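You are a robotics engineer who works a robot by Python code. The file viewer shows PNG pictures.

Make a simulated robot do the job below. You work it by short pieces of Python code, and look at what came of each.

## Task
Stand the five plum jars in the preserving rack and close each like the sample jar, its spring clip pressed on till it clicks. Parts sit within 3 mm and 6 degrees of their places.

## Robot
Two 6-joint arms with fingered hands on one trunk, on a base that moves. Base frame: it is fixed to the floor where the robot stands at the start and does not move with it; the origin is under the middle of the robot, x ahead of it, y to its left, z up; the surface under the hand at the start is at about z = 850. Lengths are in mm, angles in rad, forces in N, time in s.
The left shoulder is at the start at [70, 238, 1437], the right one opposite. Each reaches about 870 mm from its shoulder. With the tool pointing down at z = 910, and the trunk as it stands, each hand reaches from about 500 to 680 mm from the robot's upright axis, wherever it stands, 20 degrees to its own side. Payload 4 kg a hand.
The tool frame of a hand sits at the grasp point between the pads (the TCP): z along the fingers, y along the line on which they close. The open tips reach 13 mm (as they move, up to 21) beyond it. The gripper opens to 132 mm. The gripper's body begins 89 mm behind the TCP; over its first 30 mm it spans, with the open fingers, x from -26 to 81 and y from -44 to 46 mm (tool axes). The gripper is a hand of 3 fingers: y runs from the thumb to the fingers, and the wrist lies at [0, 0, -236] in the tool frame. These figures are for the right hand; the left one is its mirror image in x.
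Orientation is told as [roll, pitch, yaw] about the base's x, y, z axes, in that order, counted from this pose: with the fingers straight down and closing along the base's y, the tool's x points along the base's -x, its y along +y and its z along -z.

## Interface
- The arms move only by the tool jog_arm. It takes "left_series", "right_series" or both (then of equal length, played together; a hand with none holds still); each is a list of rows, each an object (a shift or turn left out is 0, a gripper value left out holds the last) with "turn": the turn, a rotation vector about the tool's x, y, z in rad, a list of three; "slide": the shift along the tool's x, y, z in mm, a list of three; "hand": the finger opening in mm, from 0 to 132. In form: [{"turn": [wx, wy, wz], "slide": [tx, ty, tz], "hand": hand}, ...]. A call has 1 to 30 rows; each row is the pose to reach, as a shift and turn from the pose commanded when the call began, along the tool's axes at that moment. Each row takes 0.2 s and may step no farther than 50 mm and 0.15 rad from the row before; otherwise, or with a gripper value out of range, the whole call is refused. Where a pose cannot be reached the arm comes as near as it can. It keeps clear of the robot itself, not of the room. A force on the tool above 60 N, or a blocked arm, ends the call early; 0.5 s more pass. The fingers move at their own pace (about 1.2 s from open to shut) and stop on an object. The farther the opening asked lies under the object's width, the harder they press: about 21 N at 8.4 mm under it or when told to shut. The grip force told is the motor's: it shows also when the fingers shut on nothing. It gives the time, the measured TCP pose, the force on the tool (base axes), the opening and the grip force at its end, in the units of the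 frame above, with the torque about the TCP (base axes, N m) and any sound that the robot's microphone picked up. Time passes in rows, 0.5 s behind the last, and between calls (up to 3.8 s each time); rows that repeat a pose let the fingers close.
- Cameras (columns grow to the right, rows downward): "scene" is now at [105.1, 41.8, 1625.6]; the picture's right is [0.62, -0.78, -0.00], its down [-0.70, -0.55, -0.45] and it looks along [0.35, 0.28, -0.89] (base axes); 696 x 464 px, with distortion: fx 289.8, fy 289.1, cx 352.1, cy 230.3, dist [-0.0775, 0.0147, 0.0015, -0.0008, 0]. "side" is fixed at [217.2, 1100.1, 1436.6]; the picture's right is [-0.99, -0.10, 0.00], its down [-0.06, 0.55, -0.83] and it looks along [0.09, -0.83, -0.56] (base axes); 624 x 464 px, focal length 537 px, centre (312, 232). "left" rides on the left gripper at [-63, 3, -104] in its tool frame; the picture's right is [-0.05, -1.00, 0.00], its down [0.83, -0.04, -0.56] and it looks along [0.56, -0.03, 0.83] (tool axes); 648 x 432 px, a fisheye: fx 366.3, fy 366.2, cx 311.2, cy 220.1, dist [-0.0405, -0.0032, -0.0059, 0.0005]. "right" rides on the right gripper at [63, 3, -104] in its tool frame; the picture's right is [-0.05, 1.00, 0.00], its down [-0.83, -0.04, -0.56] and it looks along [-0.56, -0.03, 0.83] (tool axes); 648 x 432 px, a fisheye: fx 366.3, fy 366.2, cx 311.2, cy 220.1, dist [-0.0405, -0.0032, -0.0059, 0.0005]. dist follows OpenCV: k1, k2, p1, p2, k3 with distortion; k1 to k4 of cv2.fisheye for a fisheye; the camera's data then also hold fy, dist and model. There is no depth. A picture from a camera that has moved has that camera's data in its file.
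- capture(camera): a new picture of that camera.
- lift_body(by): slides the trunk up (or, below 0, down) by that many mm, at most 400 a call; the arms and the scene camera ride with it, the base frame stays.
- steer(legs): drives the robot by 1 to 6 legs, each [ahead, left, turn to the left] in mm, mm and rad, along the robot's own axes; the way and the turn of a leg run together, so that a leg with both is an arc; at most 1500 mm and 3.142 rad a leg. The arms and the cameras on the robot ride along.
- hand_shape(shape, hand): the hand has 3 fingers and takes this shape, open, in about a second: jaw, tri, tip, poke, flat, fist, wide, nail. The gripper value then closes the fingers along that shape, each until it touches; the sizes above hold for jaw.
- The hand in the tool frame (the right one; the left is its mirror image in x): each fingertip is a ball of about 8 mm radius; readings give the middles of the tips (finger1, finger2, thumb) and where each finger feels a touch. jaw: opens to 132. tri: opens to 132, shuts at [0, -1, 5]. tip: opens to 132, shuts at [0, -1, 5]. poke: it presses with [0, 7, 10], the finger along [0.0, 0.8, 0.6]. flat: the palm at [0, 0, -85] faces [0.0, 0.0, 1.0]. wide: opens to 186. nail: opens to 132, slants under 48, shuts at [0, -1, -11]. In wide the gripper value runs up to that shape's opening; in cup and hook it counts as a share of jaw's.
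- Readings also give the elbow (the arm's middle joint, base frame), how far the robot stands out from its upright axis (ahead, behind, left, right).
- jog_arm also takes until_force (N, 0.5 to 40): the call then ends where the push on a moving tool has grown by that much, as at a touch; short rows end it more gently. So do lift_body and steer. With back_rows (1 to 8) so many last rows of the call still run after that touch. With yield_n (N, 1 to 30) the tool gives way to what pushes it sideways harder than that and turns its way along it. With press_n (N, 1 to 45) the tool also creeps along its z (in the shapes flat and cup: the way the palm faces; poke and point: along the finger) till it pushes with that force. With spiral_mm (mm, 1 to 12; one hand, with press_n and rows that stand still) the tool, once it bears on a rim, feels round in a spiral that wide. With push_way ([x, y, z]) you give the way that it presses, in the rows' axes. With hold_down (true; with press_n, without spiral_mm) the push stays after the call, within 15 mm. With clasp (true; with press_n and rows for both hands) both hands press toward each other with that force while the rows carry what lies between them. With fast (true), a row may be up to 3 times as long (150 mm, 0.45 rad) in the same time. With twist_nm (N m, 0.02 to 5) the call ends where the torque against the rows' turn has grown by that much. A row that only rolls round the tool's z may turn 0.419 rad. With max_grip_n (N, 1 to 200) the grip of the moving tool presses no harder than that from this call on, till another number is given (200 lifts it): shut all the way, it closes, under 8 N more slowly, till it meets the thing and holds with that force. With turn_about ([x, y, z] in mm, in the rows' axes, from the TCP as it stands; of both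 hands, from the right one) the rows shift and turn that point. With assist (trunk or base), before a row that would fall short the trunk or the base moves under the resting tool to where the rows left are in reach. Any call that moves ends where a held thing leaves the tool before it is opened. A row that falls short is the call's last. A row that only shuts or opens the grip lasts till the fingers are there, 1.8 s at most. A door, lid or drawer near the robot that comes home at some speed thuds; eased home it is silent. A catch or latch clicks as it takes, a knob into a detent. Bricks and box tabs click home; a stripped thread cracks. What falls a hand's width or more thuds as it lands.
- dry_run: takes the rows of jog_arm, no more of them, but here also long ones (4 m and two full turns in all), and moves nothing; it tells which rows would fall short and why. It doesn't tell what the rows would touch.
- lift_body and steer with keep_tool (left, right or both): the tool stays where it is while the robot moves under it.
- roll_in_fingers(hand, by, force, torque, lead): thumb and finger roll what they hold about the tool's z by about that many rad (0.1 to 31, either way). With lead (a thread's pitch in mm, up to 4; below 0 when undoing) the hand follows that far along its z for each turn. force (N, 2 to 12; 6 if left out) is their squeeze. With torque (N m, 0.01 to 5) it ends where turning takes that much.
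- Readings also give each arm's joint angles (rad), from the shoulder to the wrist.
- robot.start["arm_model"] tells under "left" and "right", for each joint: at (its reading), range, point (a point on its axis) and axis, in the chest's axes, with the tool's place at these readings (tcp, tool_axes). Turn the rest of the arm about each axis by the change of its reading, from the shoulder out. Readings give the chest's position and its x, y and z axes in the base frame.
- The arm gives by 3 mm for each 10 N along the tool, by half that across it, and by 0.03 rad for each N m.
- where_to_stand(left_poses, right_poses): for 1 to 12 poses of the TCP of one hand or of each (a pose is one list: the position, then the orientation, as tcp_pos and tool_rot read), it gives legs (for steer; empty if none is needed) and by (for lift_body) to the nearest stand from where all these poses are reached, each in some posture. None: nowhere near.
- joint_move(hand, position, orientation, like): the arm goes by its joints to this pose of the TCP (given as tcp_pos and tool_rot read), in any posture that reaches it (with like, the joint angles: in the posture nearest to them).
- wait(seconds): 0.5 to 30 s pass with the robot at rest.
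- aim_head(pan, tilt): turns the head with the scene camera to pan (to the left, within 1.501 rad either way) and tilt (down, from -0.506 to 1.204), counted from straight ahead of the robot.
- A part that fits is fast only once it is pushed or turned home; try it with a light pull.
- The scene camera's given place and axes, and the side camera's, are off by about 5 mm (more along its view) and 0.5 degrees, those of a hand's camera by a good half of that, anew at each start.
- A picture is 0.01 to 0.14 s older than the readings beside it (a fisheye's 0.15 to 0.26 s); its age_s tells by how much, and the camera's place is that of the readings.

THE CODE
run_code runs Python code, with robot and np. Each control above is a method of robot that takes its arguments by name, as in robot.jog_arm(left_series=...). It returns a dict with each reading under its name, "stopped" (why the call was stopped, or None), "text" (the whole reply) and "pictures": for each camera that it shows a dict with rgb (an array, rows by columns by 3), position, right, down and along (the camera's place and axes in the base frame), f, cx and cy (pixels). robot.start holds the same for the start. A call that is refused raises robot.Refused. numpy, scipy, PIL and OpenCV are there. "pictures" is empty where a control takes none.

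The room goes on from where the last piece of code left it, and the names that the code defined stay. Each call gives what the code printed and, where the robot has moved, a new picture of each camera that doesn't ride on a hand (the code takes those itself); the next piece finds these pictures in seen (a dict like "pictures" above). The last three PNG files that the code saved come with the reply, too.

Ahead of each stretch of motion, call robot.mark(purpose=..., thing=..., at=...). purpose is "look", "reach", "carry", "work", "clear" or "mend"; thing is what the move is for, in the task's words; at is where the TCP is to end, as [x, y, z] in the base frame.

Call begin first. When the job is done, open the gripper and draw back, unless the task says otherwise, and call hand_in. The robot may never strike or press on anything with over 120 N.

Request:
begin()

```text
The code runs in /workdir/runs/start0.
t: 0.0
left_tcp_pos: [440.8, 442.0, 1166.8]
left_tool_rot: [0.0, -0.001, 0.0]
left_ft_force: [0.5, 0.0, 0.2]
left_wrist_torque: [-0.02, 0.02, -0.05]
left_gripper_width: 132.0
left_grip_force: 0.0
left_shape: jaw
left_fingertips: [[-12.1, 74.1, 5.8], [12.0, 74.3, 4.5], [0.6, -75.3, 4.6]]
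left_joint angles: [-0.49, 2.189, 0.0, 1.894, -1.134, 0.915, -1.239]
left_elbow: [184.0, 498.0, 1585.1]
right_tcp_pos: [544.7, -236.9, 1031.7]
right_tool_rot: [-0.001, 0.001, 0.001]
right_ft_force: [0.3, -0.2, -0.2]
right_wrist_torque: [0.01, -0.01, -0.01]
right_gripper_width: 131.7
right_grip_force: 0.0
right_shape: jaw
right_fingertips: [[11.5, 73.1, 4.8], [-11.6, 74.6, 5.2], [0.2, -75.7, 4.1]]
right_joint angles: [0.471, 0.0, 0.0, 1.529, 0.0, -1.998, -1.571]
right_elbow: [243.0, -238.4, 1162.6]
trunk travel left (down, up): [-882.0, 57.0]
robot x, y, heading: [4.1, 1.4, -0.002]
stands out: [583.0, 235.0, 576.0, 322.0]
chest position: [4.3, 1.8, 1437.3]
chest axes: [[1.0, 0.0, -0.0026], [0.0, 1.0, -0.0009], [0.0026, 0.0009, 1.0]]
head pan, tilt: [0.67, 1.098]
at 0 s; pictures: scene, side
```

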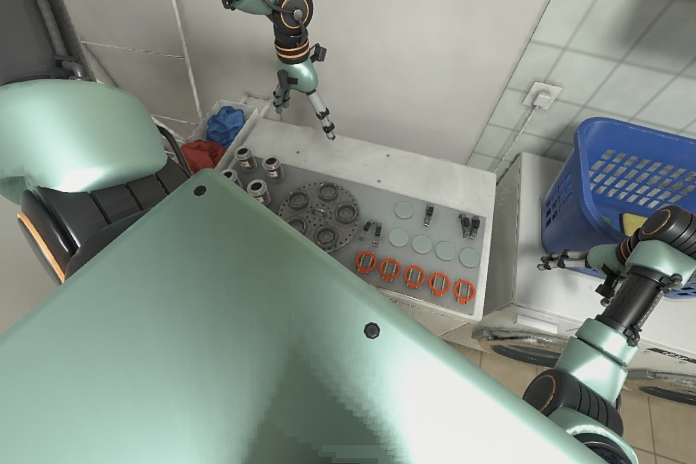

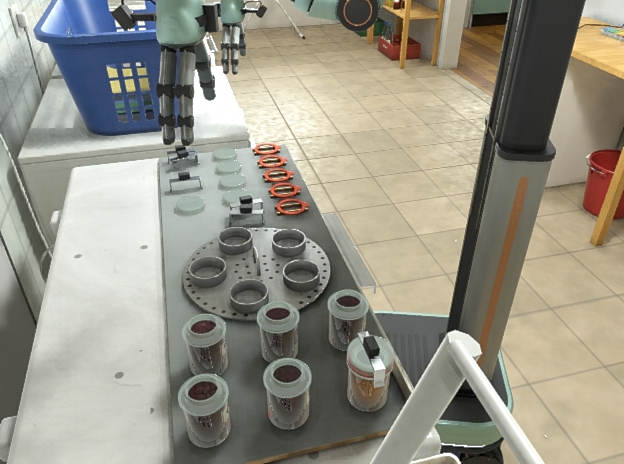

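```python
import numpy as np, cv2, json
from PIL import Image
print(robot.start.keys())
print(json.dumps(robot.start['arm_model'],default=lambda o:np.asarray(o).tolist()))
def save(p,name,scale=1,crop=None):
    im=Image.fromarray(np.asarray(p['rgb']).astype('uint8'))
    if crop: im=im.crop(crop)
    if scale!=1: im=im.resize((int(im.width*scale),int(im.height*scale)),Image.LANCZOS)
    im.save(name)
P={}
for c in ['scene','side','left','right']:
    r=robot.capture(camera=c)
    P[c]=r['pictures'][c]
    print(c,{k:v for k,v in P[c].items() if k!='rgb'})
save(P['scene'],'a.png',4,(210,120,510,330))
save(P['side'],'b.png',3,(140,130,420,464))
save(P['left'],'c.png',2)
```

```text
dict_keys(['stopped', 'text', 't', 'left_tcp_pos', 'left_tool_rot', 'left_ft_force', 'left_wrist_torque', 'left_gripper_width', 'left_grip_force', 'left_shape', 'left_fingertips', 'left_joint angles', 'left_elbow', 'right_tcp_pos', 'right_tool_rot', 'right_ft_force', 'right_wrist_torque', 'right_gripper_width', 'right_grip_force', 'right_shape', 'right_fingertips', 'right_joint angles', 'right_elbow', 'trunk travel left (down, up)', 'robot x, y, heading', 'stands out', 'chest position', 'chest axes', 'head pan, tilt', 'pictures', 'arm_model'])
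{"left": {"at": [-0.48974, 2.18917, 0.0, 1.89298, -1.13411, 0.91543, -1.23936], "range": [[-1.15192, 2.96706], [-0.40143, 2.56563], [0.0, 0.0], [0.03491, 2.51327], [-2.86234, 2.86234], [-2.00713, 2.00713], [-3.00197, 3.00197]], "point": [[66.3, 166.5, 0.8], [66.3, 236.3, 0.8], [92.4, 314.6, 50.2], [179.7, 497.4, 151.3], [271.7, 494.5, 100.2], [433.1, 439.3, -29.9], [433.3, 439.3, -84.9]], "axis": [[0.0, -1.0, -0.0009], [0.8837, 0.0004, -0.4681], [0.0, 0.0, 0.0], [-0.3815, 0.5803, -0.7195], [-0.7523, 0.2574, 0.6065], [0.3255, 0.9455, 0.0024], [-0.0044, -0.001, 1.0]], "slides": [false, false, false, false, false, false, false], "tcp": [434.1, 439.5, -266.3], "tool_axes": [[-1.0, 0.0, -0.0044], [0.0, 1.0, 0.001], [0.0044, 0.001, -1.0]]}, "right": {"at": [0.47089, 0.00035, 0.0, 1.52926, 0.00035, -1.9984, -1.57027], "range": [[-1.15192, 2.96706], [-0.40143, 2.56563], [0.0, 0.0], [0.03491, 2.51327], [-2.86234, 2.86234], [-2.00713, 2.00713], [-3.00197, 3.00197]], "point": [[66.3, -169.2, 0.5], [66.3, -239.0, 0.4], [110.1, -239.0, -85.2], [239.1, -238.9, -271.3], [343.3, -238.9, -256.2], [538.1, -239.0, -166.4], [538.3, -238.9, -221.4]], "axis": [[0.0, -1.0, -0.0009], [-0.89, 0.0004, -0.4559], [0.0, 0.0, 0.0], [-0.0001, -1.0, -0.0007], [0.9082, -0.0004, 0.4185], [0.0, -1.0, -0.001], [0.0042, 0.001, -1.0]], "slides": [false, false, false, false, false, false, false], "tcp": [539.1, -238.7, -402.7], "tool_axes": [[-1.0, 0.0005, -0.0042], [0.0005, 1.0, 0.001], [0.0042, 0.001, -1.0]]}}
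scene {'position': array([ 105.1,   41.8, 1625.6]), 'right': array([ 0.6208, -0.784 , -0.0009]), 'down': array([-0.6991, -0.5531, -0.4531]), 'along': array([ 0.3548,  0.2819, -0.8914]), 'f': 289.8, 'cx': 352.1, 'cy': 230.3, 'fy': 289.1, 'dist': array([-0.0775,  0.0147,  0.0015, -0.0008,  0.    ]), 'model': 'radial', 'age_s': 0.026}
side {'position': array([ 217.2, 1100.1, 1436.6]), 'right': array([-0.9947, -0.1027,  0.    ]), 'down': array([-0.0572,  0.5543, -0.8304]), 'along': array([ 0.0853, -0.826 , -0.5572]), 'f': 536.6, 'cx': 312.0, 'cy': 232.0, 'age_s': 0.059}
left {'position': array([ 503.7,  444.6, 1270.3]), 'right': array([ 0.0512, -0.9987,  0.0022]), 'down': array([-0.83  , -0.0414,  0.5563]), 'along': array([-0.5555, -0.0303, -0.831 ]), 'f': 366.3, 'cx': 311.2, 'cy': 220.1, 'fy': 366.2, 'dist': array([-0.0405, -0.0032, -0.0059,  0.0005]), 'model': 'fisheye', 'age_s': 0.202}
right {'position': array([ 482.3, -234. , 1135.2]), 'right': array([5.130e-02, 9.987e-01, 2.000e-04]), 'down': array([ 0.8317, -0.0428,  0.5536]), 'along': array([ 0.5529, -0.0282, -0.8328]), 'f': 366.3, 'cx': 311.2, 'cy': 220.1, 'fy': 366.2, 'dist': array([-0.0405, -0.0032, -0.0059,  0.0005]), 'model': 'fisheye', 'age_s': 0.244}
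at 0 s; pictures: a.png, b.png, c.png
```

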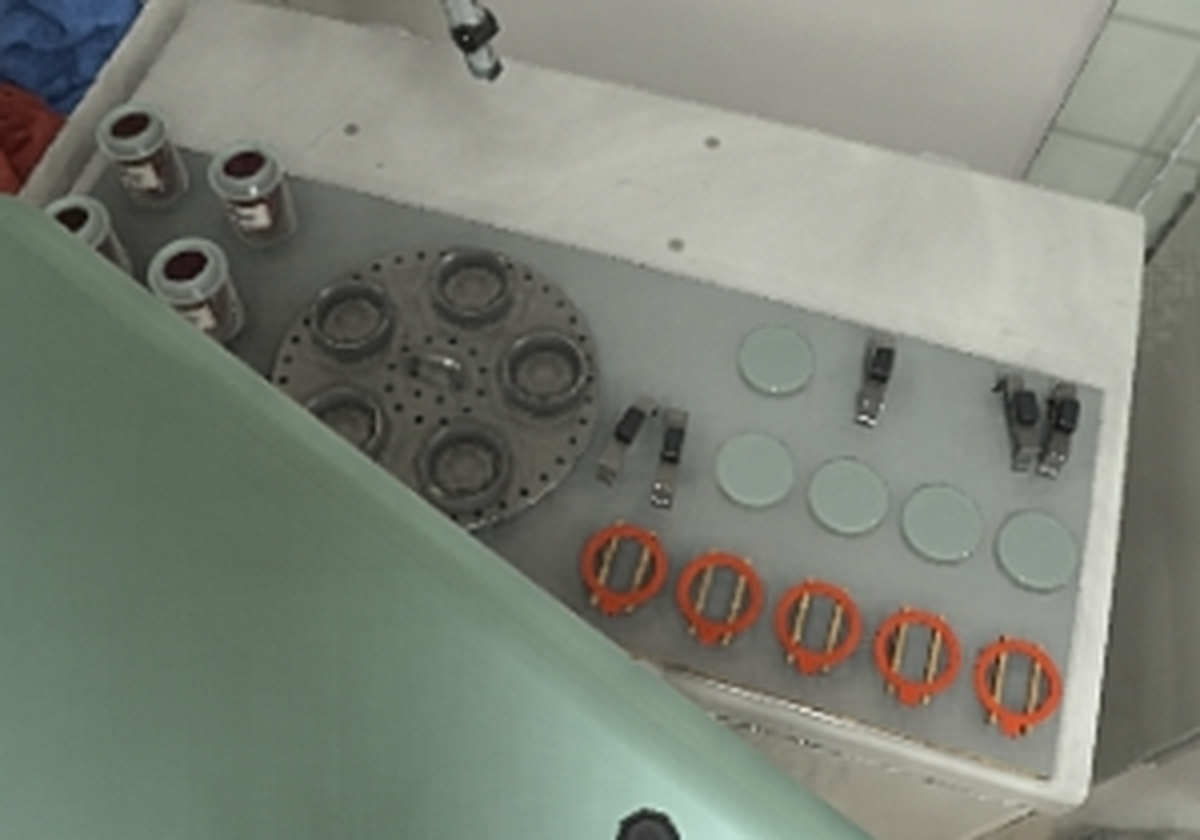

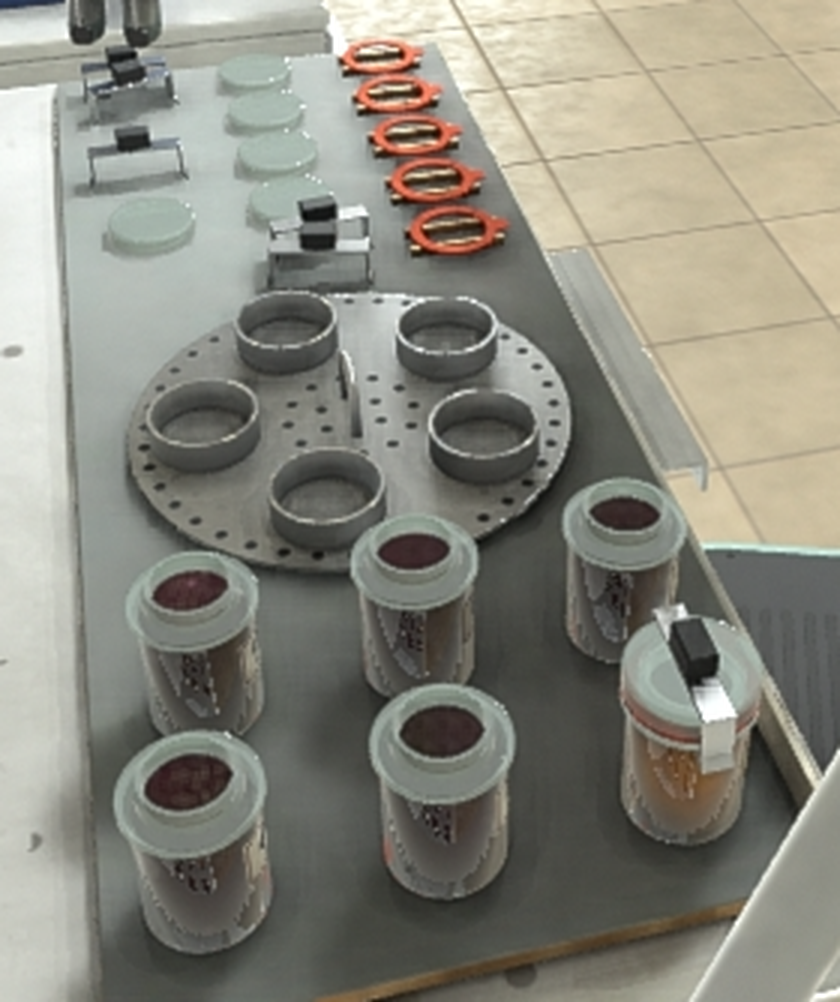

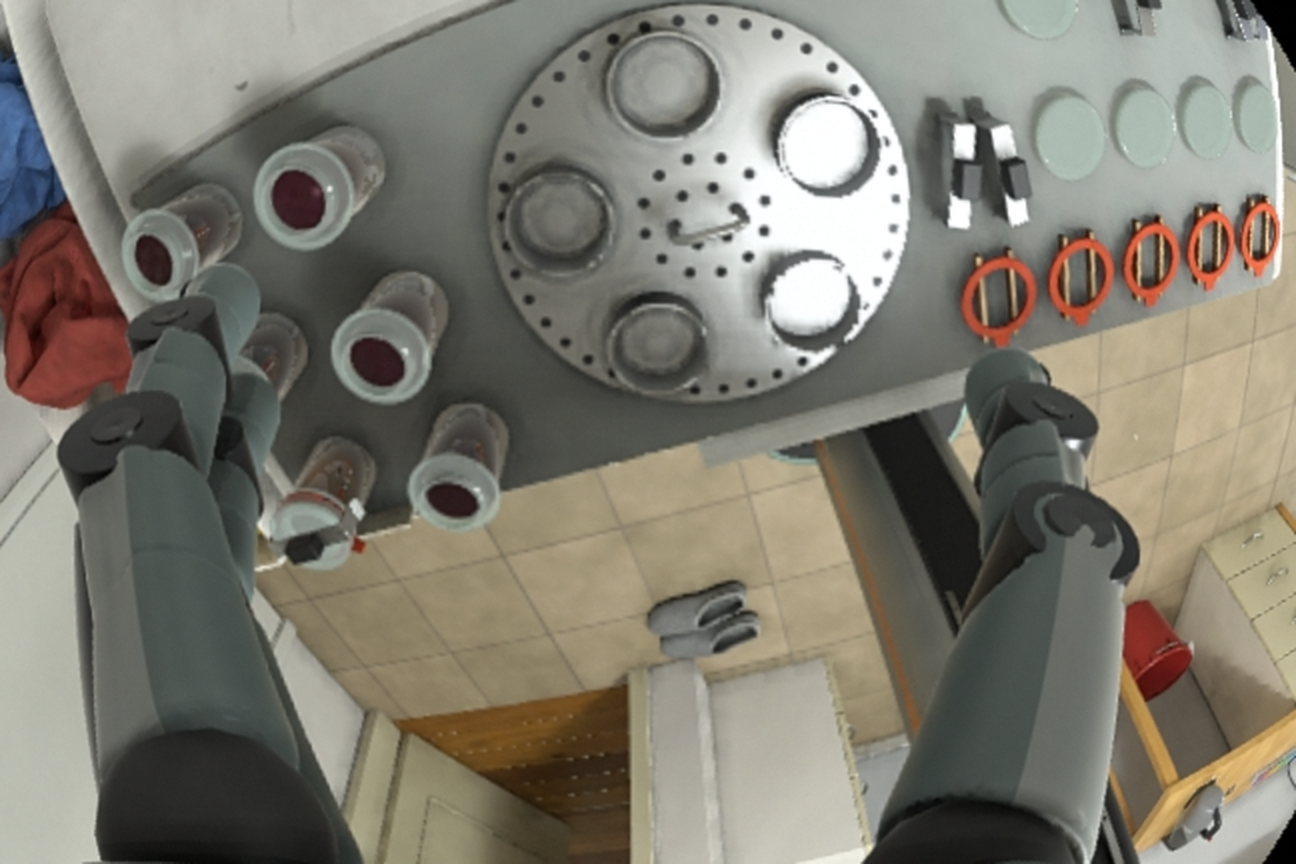

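```python
save(P['left'],'a.png',8,(110,190,270,295))
save(P['side'],'b.png',9,(300,280,420,430))
save(P['left'],'c.png',6,(450,0,648,190))
```

```text
at 0 s; pictures: a.png, b.png, c.png
```

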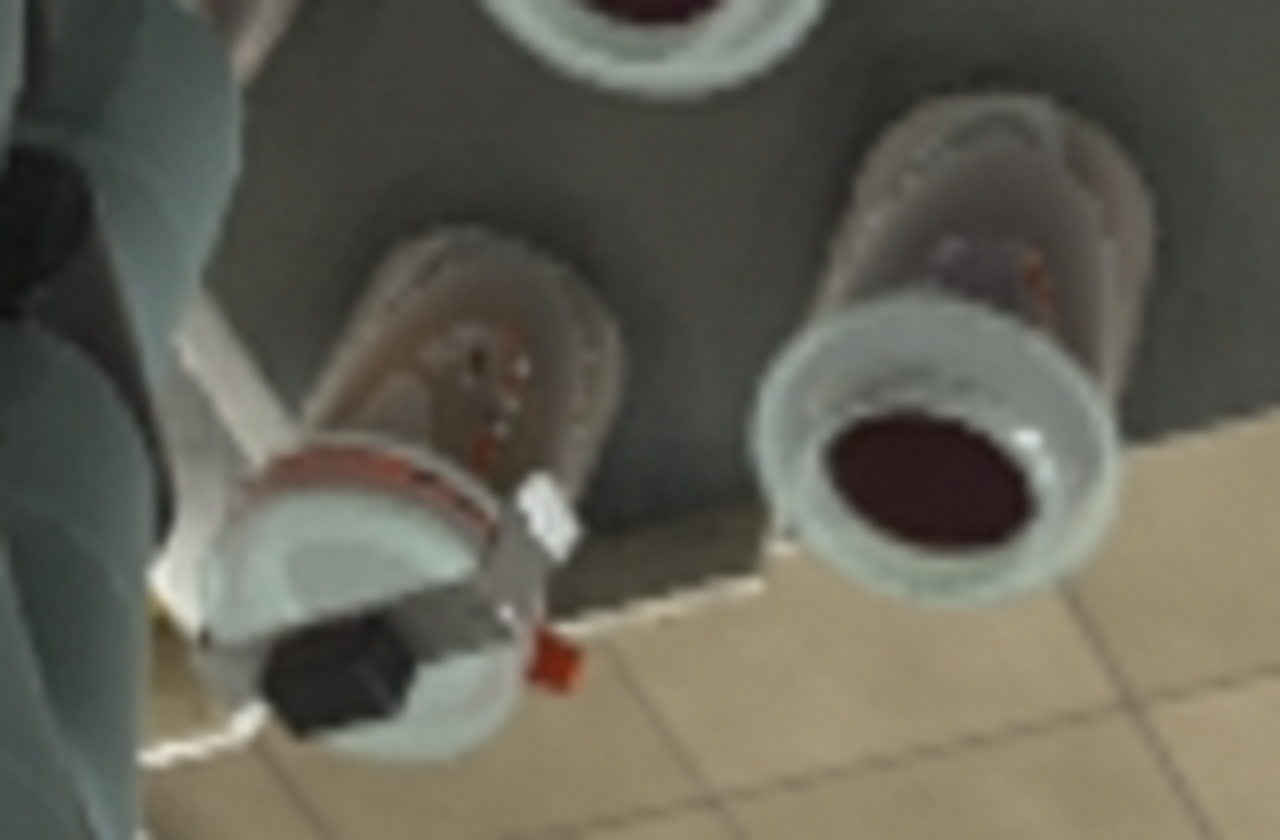

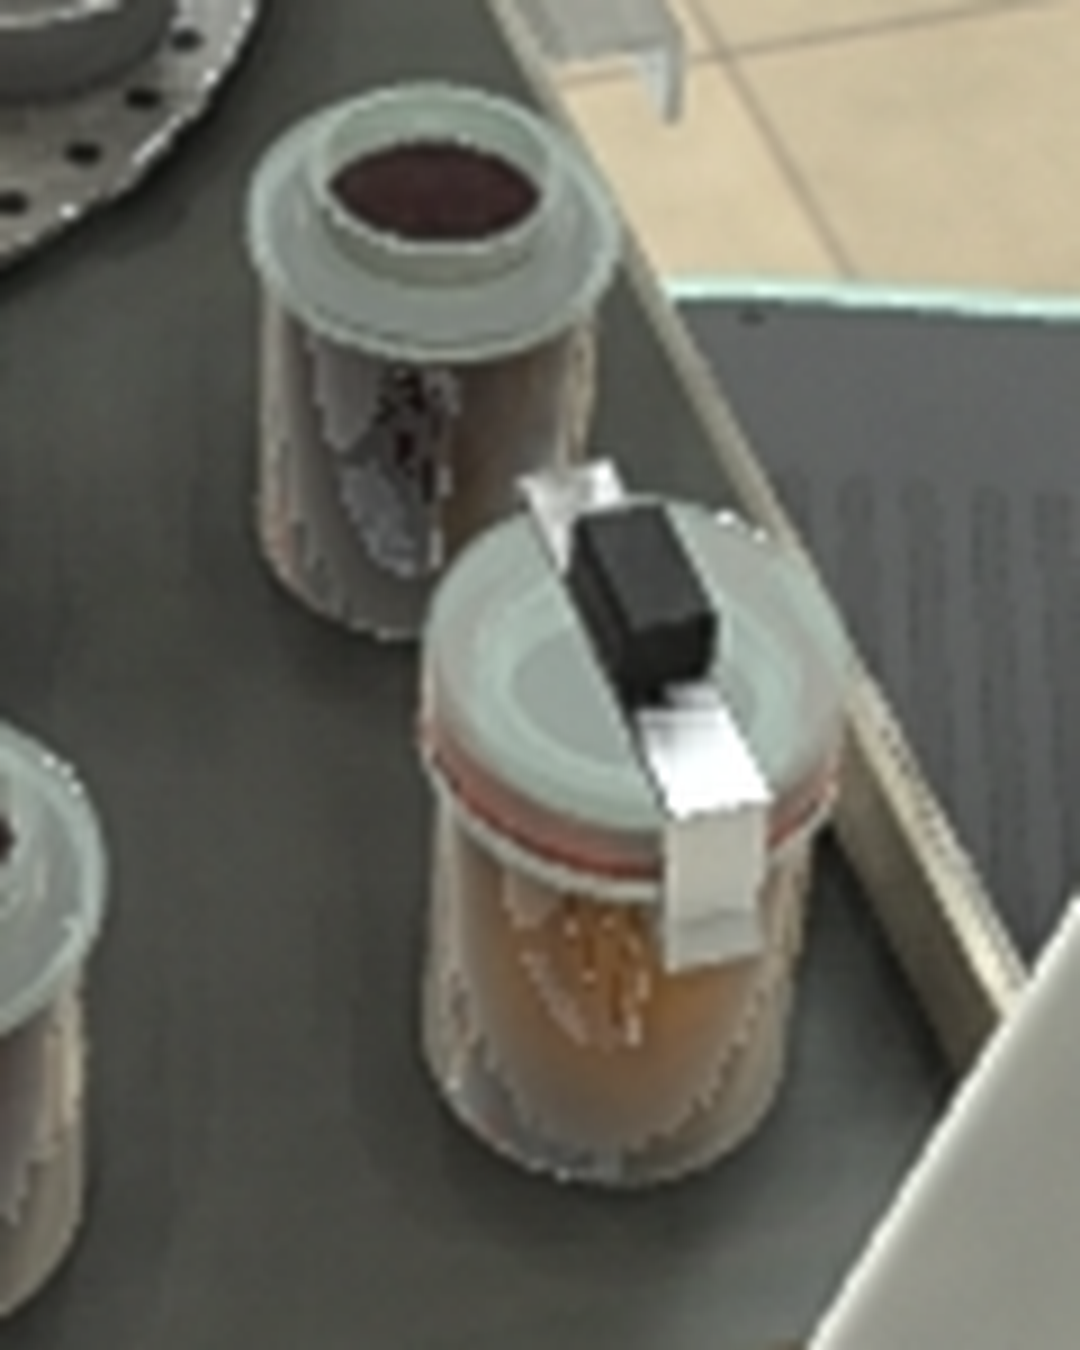

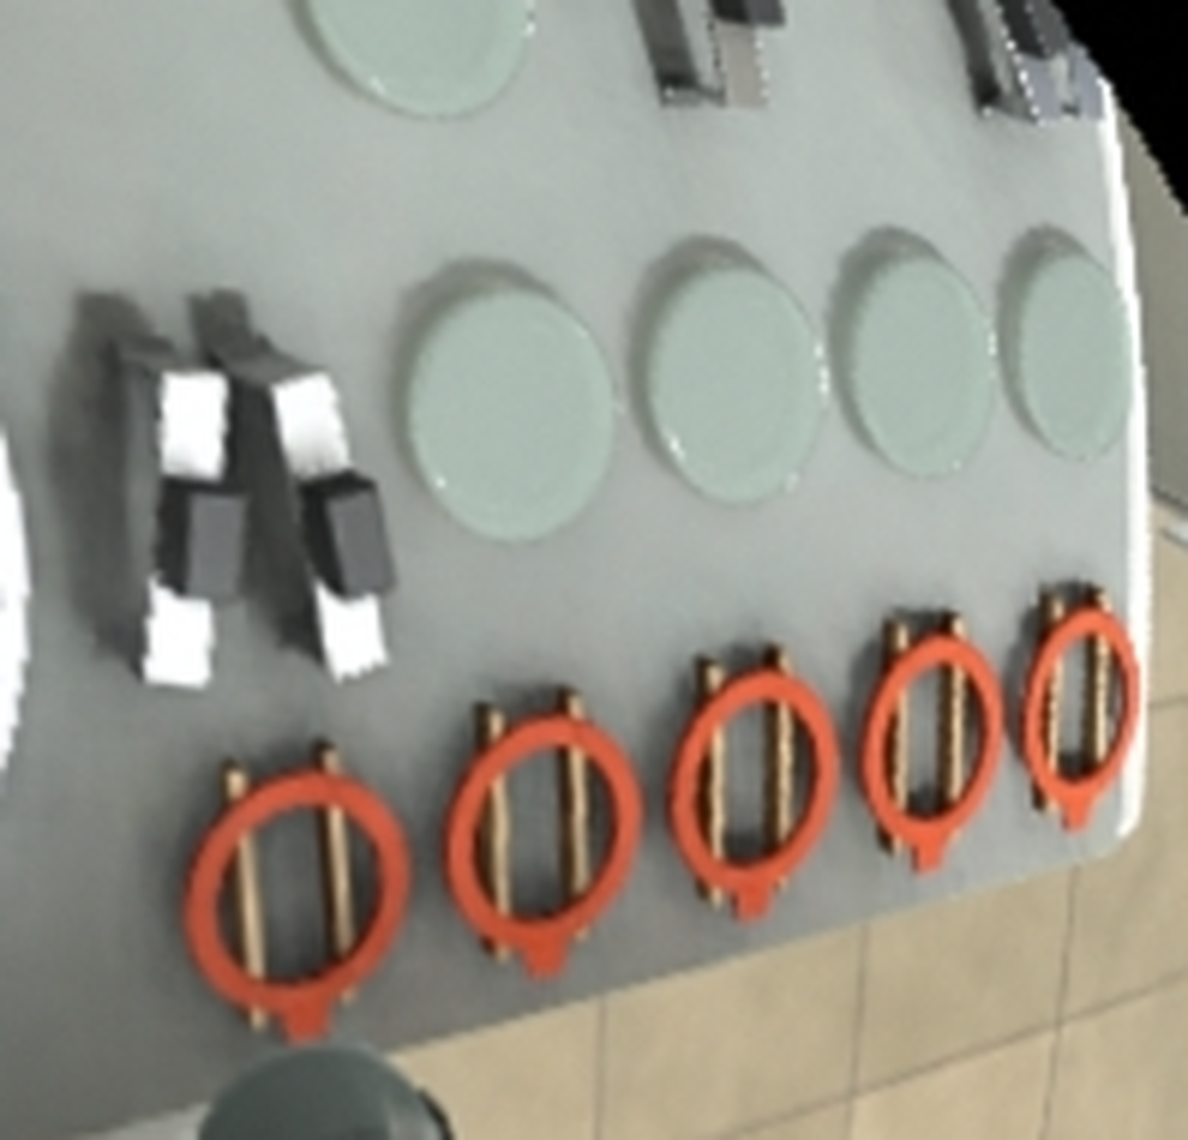

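```python
save(P['side'],'a.png',8,(155,135,320,240))
save(P['right'],'b.png',2)
save(P['scene'],'c.png',8,(345,190,495,315))
```

```text
at 0 s; pictures: a.png, b.png, c.png
```

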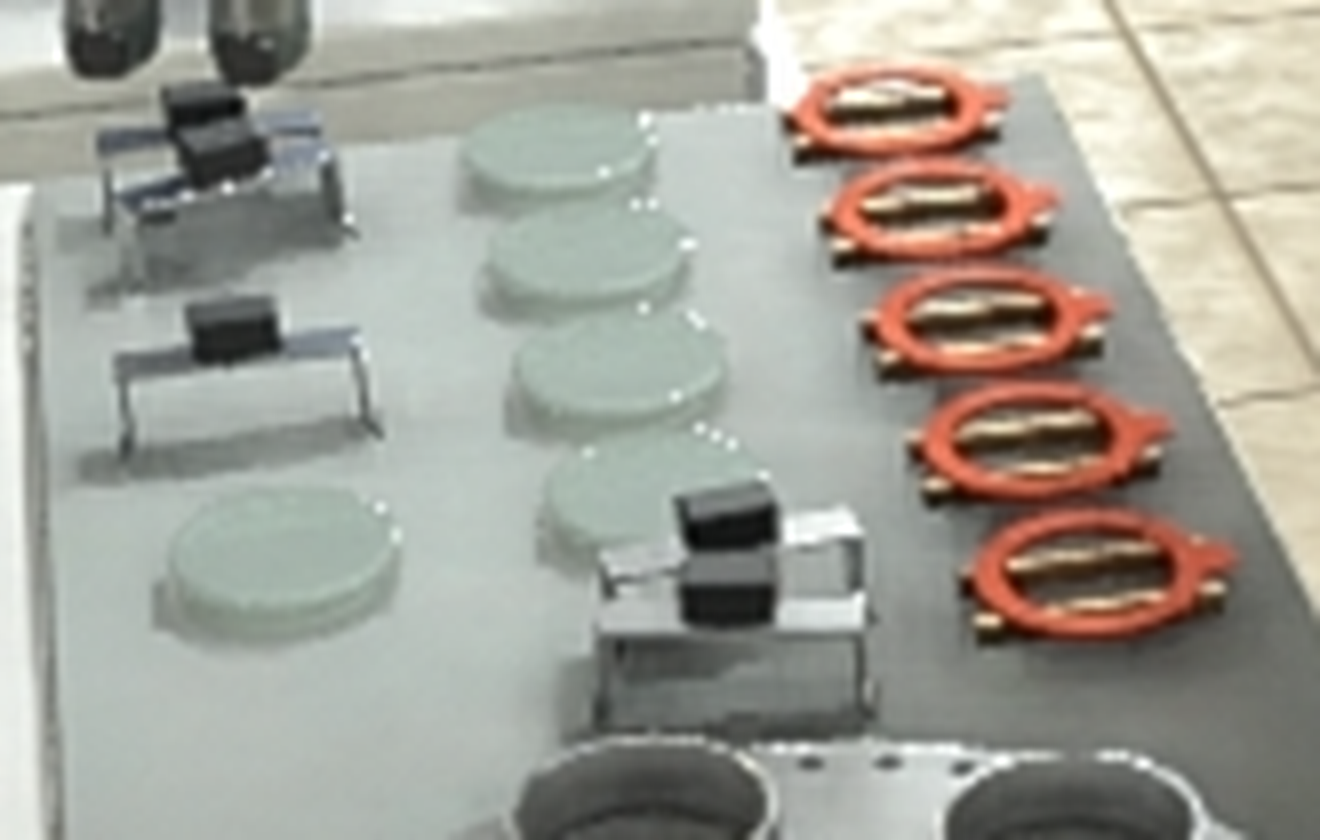

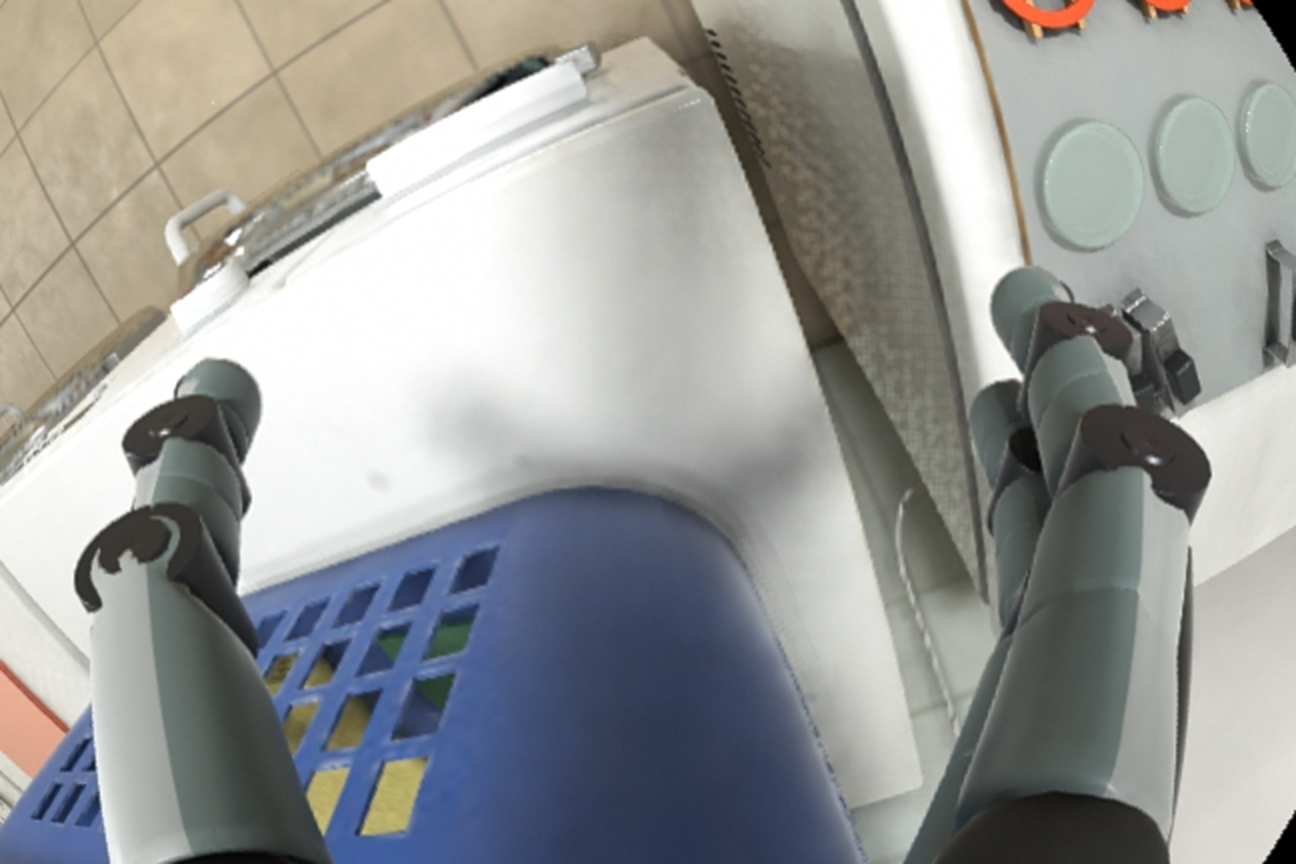

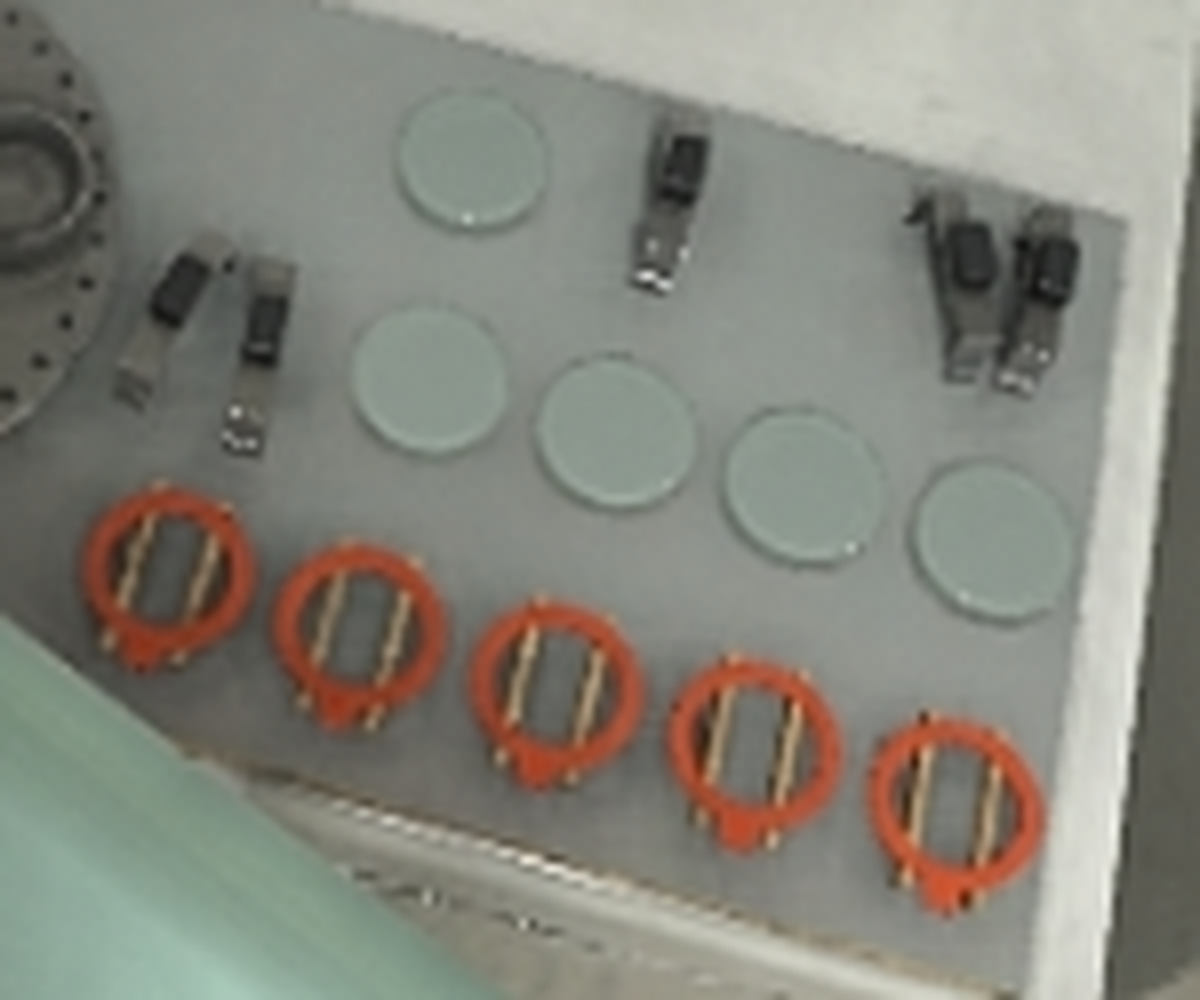

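```python
from scipy.spatial.transform import Rotation as Rot
from scipy.optimize import least_squares
from PIL import ImageDraw
def camR(p):
    R=np.array([p['right'],p['down'],p['along']],float)
    U,S,Vt=np.linalg.svd(R); return U@Vt
def proj(p,X):
    X=np.asarray(X,float); sh=X.shape[:-1]
    c=(X.reshape(-1,3)-p['position'])@camR(p).T
    fx=p['f']; fy=p.get('fy',fx); m=p.get('model')
    if m=='fisheye':
        r=np.hypot(c[:,0],c[:,1]); th=np.arctan2(r,c[:,2]); k=p['dist']
        td=th*(1+k[0]*th**2+k[1]*th**4+k[2]*th**6+k[3]*th**8)
        s=td/np.maximum(r,1e-9); x=c[:,0]*s; y=c[:,1]*s
    else:
        x=c[:,0]/c[:,2]; y=c[:,1]/c[:,2]
        if m=='radial':
            k1,k2,p1,p2,k3=p['dist']; r2=x*x+y*y; d=1+k1*r2+k2*r2**2+k3*r2**3
            x,y=x*d+2*p1*x*y+p2*(r2+2*x*x), y*d+p1*(r2+2*y*y)+2*p2*x*y
    return np.stack([fx*x+p['cx'],fy*y+p['cy']],-1).reshape(sh+(2,))
def ray(p,uv):
    uv=np.asarray(uv,float); sh=uv.shape[:-1]; uv=uv.reshape(-1,2)
    fx=p['f']; fy=p.get('fy',fx); m=p.get('model')
    x=(uv[:,0]-p['cx'])/fx; y=(uv[:,1]-p['cy'])/fy
    if m=='fisheye':
        td=np.hypot(x,y); th=td.copy(); k=p['dist']
        for i in range(20):
            th=td/(1+k[0]*th**2+k[1]*th**4+k[2]*th**6+k[3]*th**8)
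        s=np.sin(th)/np.maximum(td,1e-9); d=np.stack([x*s,y*s,np.cos(th)],-1)
    else:
        if m=='radial':
            k1,k2,p1,p2,k3=p['dist']; x0,y0=x.copy(),y.copy()
            for i in range(30):
                r2=x*x+y*y; dd=1+k1*r2+k2*r2**2+k3*r2**3
                x,y=(x0-(2*p1*x*y+p2*(r2+2*x*x)))/dd,(y0-(p1*(r2+2*y*y)+2*p2*x*y))/dd
        d=np.stack([x,y,np.ones_like(x)],-1); d/=np.linalg.norm(d,axis=1)[:,None]
    return (d@camR(p)).reshape(sh+(3,))
def onz(p,uv,z):
    d=ray(p,uv); t=(z-p['position'][2])/d[...,2]
    return p['position']+d*t[...,None]
def tri(obs):
    A=np.zeros((3,3)); b=np.zeros(3)
    for p,uv in obs:
        d=ray(p,uv); M=np.eye(3)-np.outer(d,d); A+=M; b+=M@p['position']
    X=np.linalg.solve(A,b)
    return X,[np.round(proj(p,X)-np.array(uv),1).tolist() for p,uv in obs]
def ortho(p,z,x0,x1,y0,y1,s=2):
    # picture: up = +x, left = +y
    xs=x1-(np.arange(int((x1-x0)*s))+.5)/s; ys=y1-(np.arange(int((y1-y0)*s))+.5)/s
    X=np.stack(list(np.meshgrid(xs,ys,indexing='ij'))+[np.full((len(xs),len(ys)),z)],-1)
    uv=proj(p,X).astype('float32')
    return cv2.remap(np.asarray(p['rgb']).astype('uint8'),uv[...,0],uv[...,1],cv2.INTER_CUBIC)
def grid(im,x0,x1,y0,y1,s,step=50):
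    I=Image.fromarray(im); d=ImageDraw.Draw(I)
    for x in np.arange(np.ceil(x0/step)*step,x1,step):
        d.line([(0,(x1-x)*s),(I.width,(x1-x)*s)],fill=(255,255,0),width=1); d.text((2,(x1-x)*s),str(int(x)),fill=(0,255,255))
    for y in np.arange(np.ceil(y0/step)*step,y1,step):
        d.line([((y1-y)*s,0),((y1-y)*s,I.height)],fill=(255,255,0),width=1); d.text(((y1-y)*s+2,2),str(int(y)),fill=(0,255,255))
    return I
np.set_printoptions(precision=2,suppress=True,linewidth=150)
def px(zx,zy,sc,x0,y0): return (x0+zx/sc-0.5,y0+zy/sc-0.5)
S,D,L,Rr=P['scene'],P['side'],P['left'],P['right']
print('ring1',tri([(S,px(168,570,8,345,190)),(D,px(1090,573,8,155,135)),(L,px(297,890,6,450,0))]))
print('ring5',tri([(S,px(957,806,8,345,190)),(D,px(888,110,8,155,135)),(L,px(1082,703,6,450,0))]))
print('lid a',tri([(S,px(472,158,8,345,190)),(D,px(284,548,8,155,135))]))
print('lid 4',tri([(S,px(993,540,8,345,190)),(D,px(558,147,8,155,135)),(L,px(1075,352,6,450,0)),(Rr,px(1091,184,2,0,0))]))
print('cup',tri([(S,px(473,283,4,210,120)),(D,px(203,410,3,140,130)),(L,px(664,82,2,0,0))]))
print('jar',tri([(S,px(248,165,4,210,120)),(D,px(190,580,3,140,130)),(L,px(297,200,2,0,0))]))
for nm,p in (('a',S),('b',D),('c',L)):
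    grid(ortho(p,855,100,650,-150,700,1.6),100,650,-150,700,1.6).save(nm+'.png')
```

```text
ring1 (array([356.23, 191.08, 875.92]), [[0.9, -1.0], [-1.2, 2.8], [1.9, 5.2]])
ring5 (array([452.49, -66.26, 875.85]), [[0.8, -1.3], [-0.8, 3.3], [2.4, 4.8]])
lid a (array([555.13, 200.44, 881.84]), [[0.4, -0.6], [1.0, 0.5]])
lid 4 (array([543.69, -33.4 , 872.88]), [[1.2, 0.3], [0.3, 4.0], [2.5, 5.2], [4.1, 8.5]])
cup (array([463.68, 418.78, 892.49]), [[0.8, -1.2], [-1.2, 2.2], [2.4, 5.4]])
jar (array([414.59, 598.79, 942.26]), [[0.7, -0.5], [-0.9, 1.3], [0.7, 3.4]])
at 0 s; pictures: a.png, b.png, c.png
```

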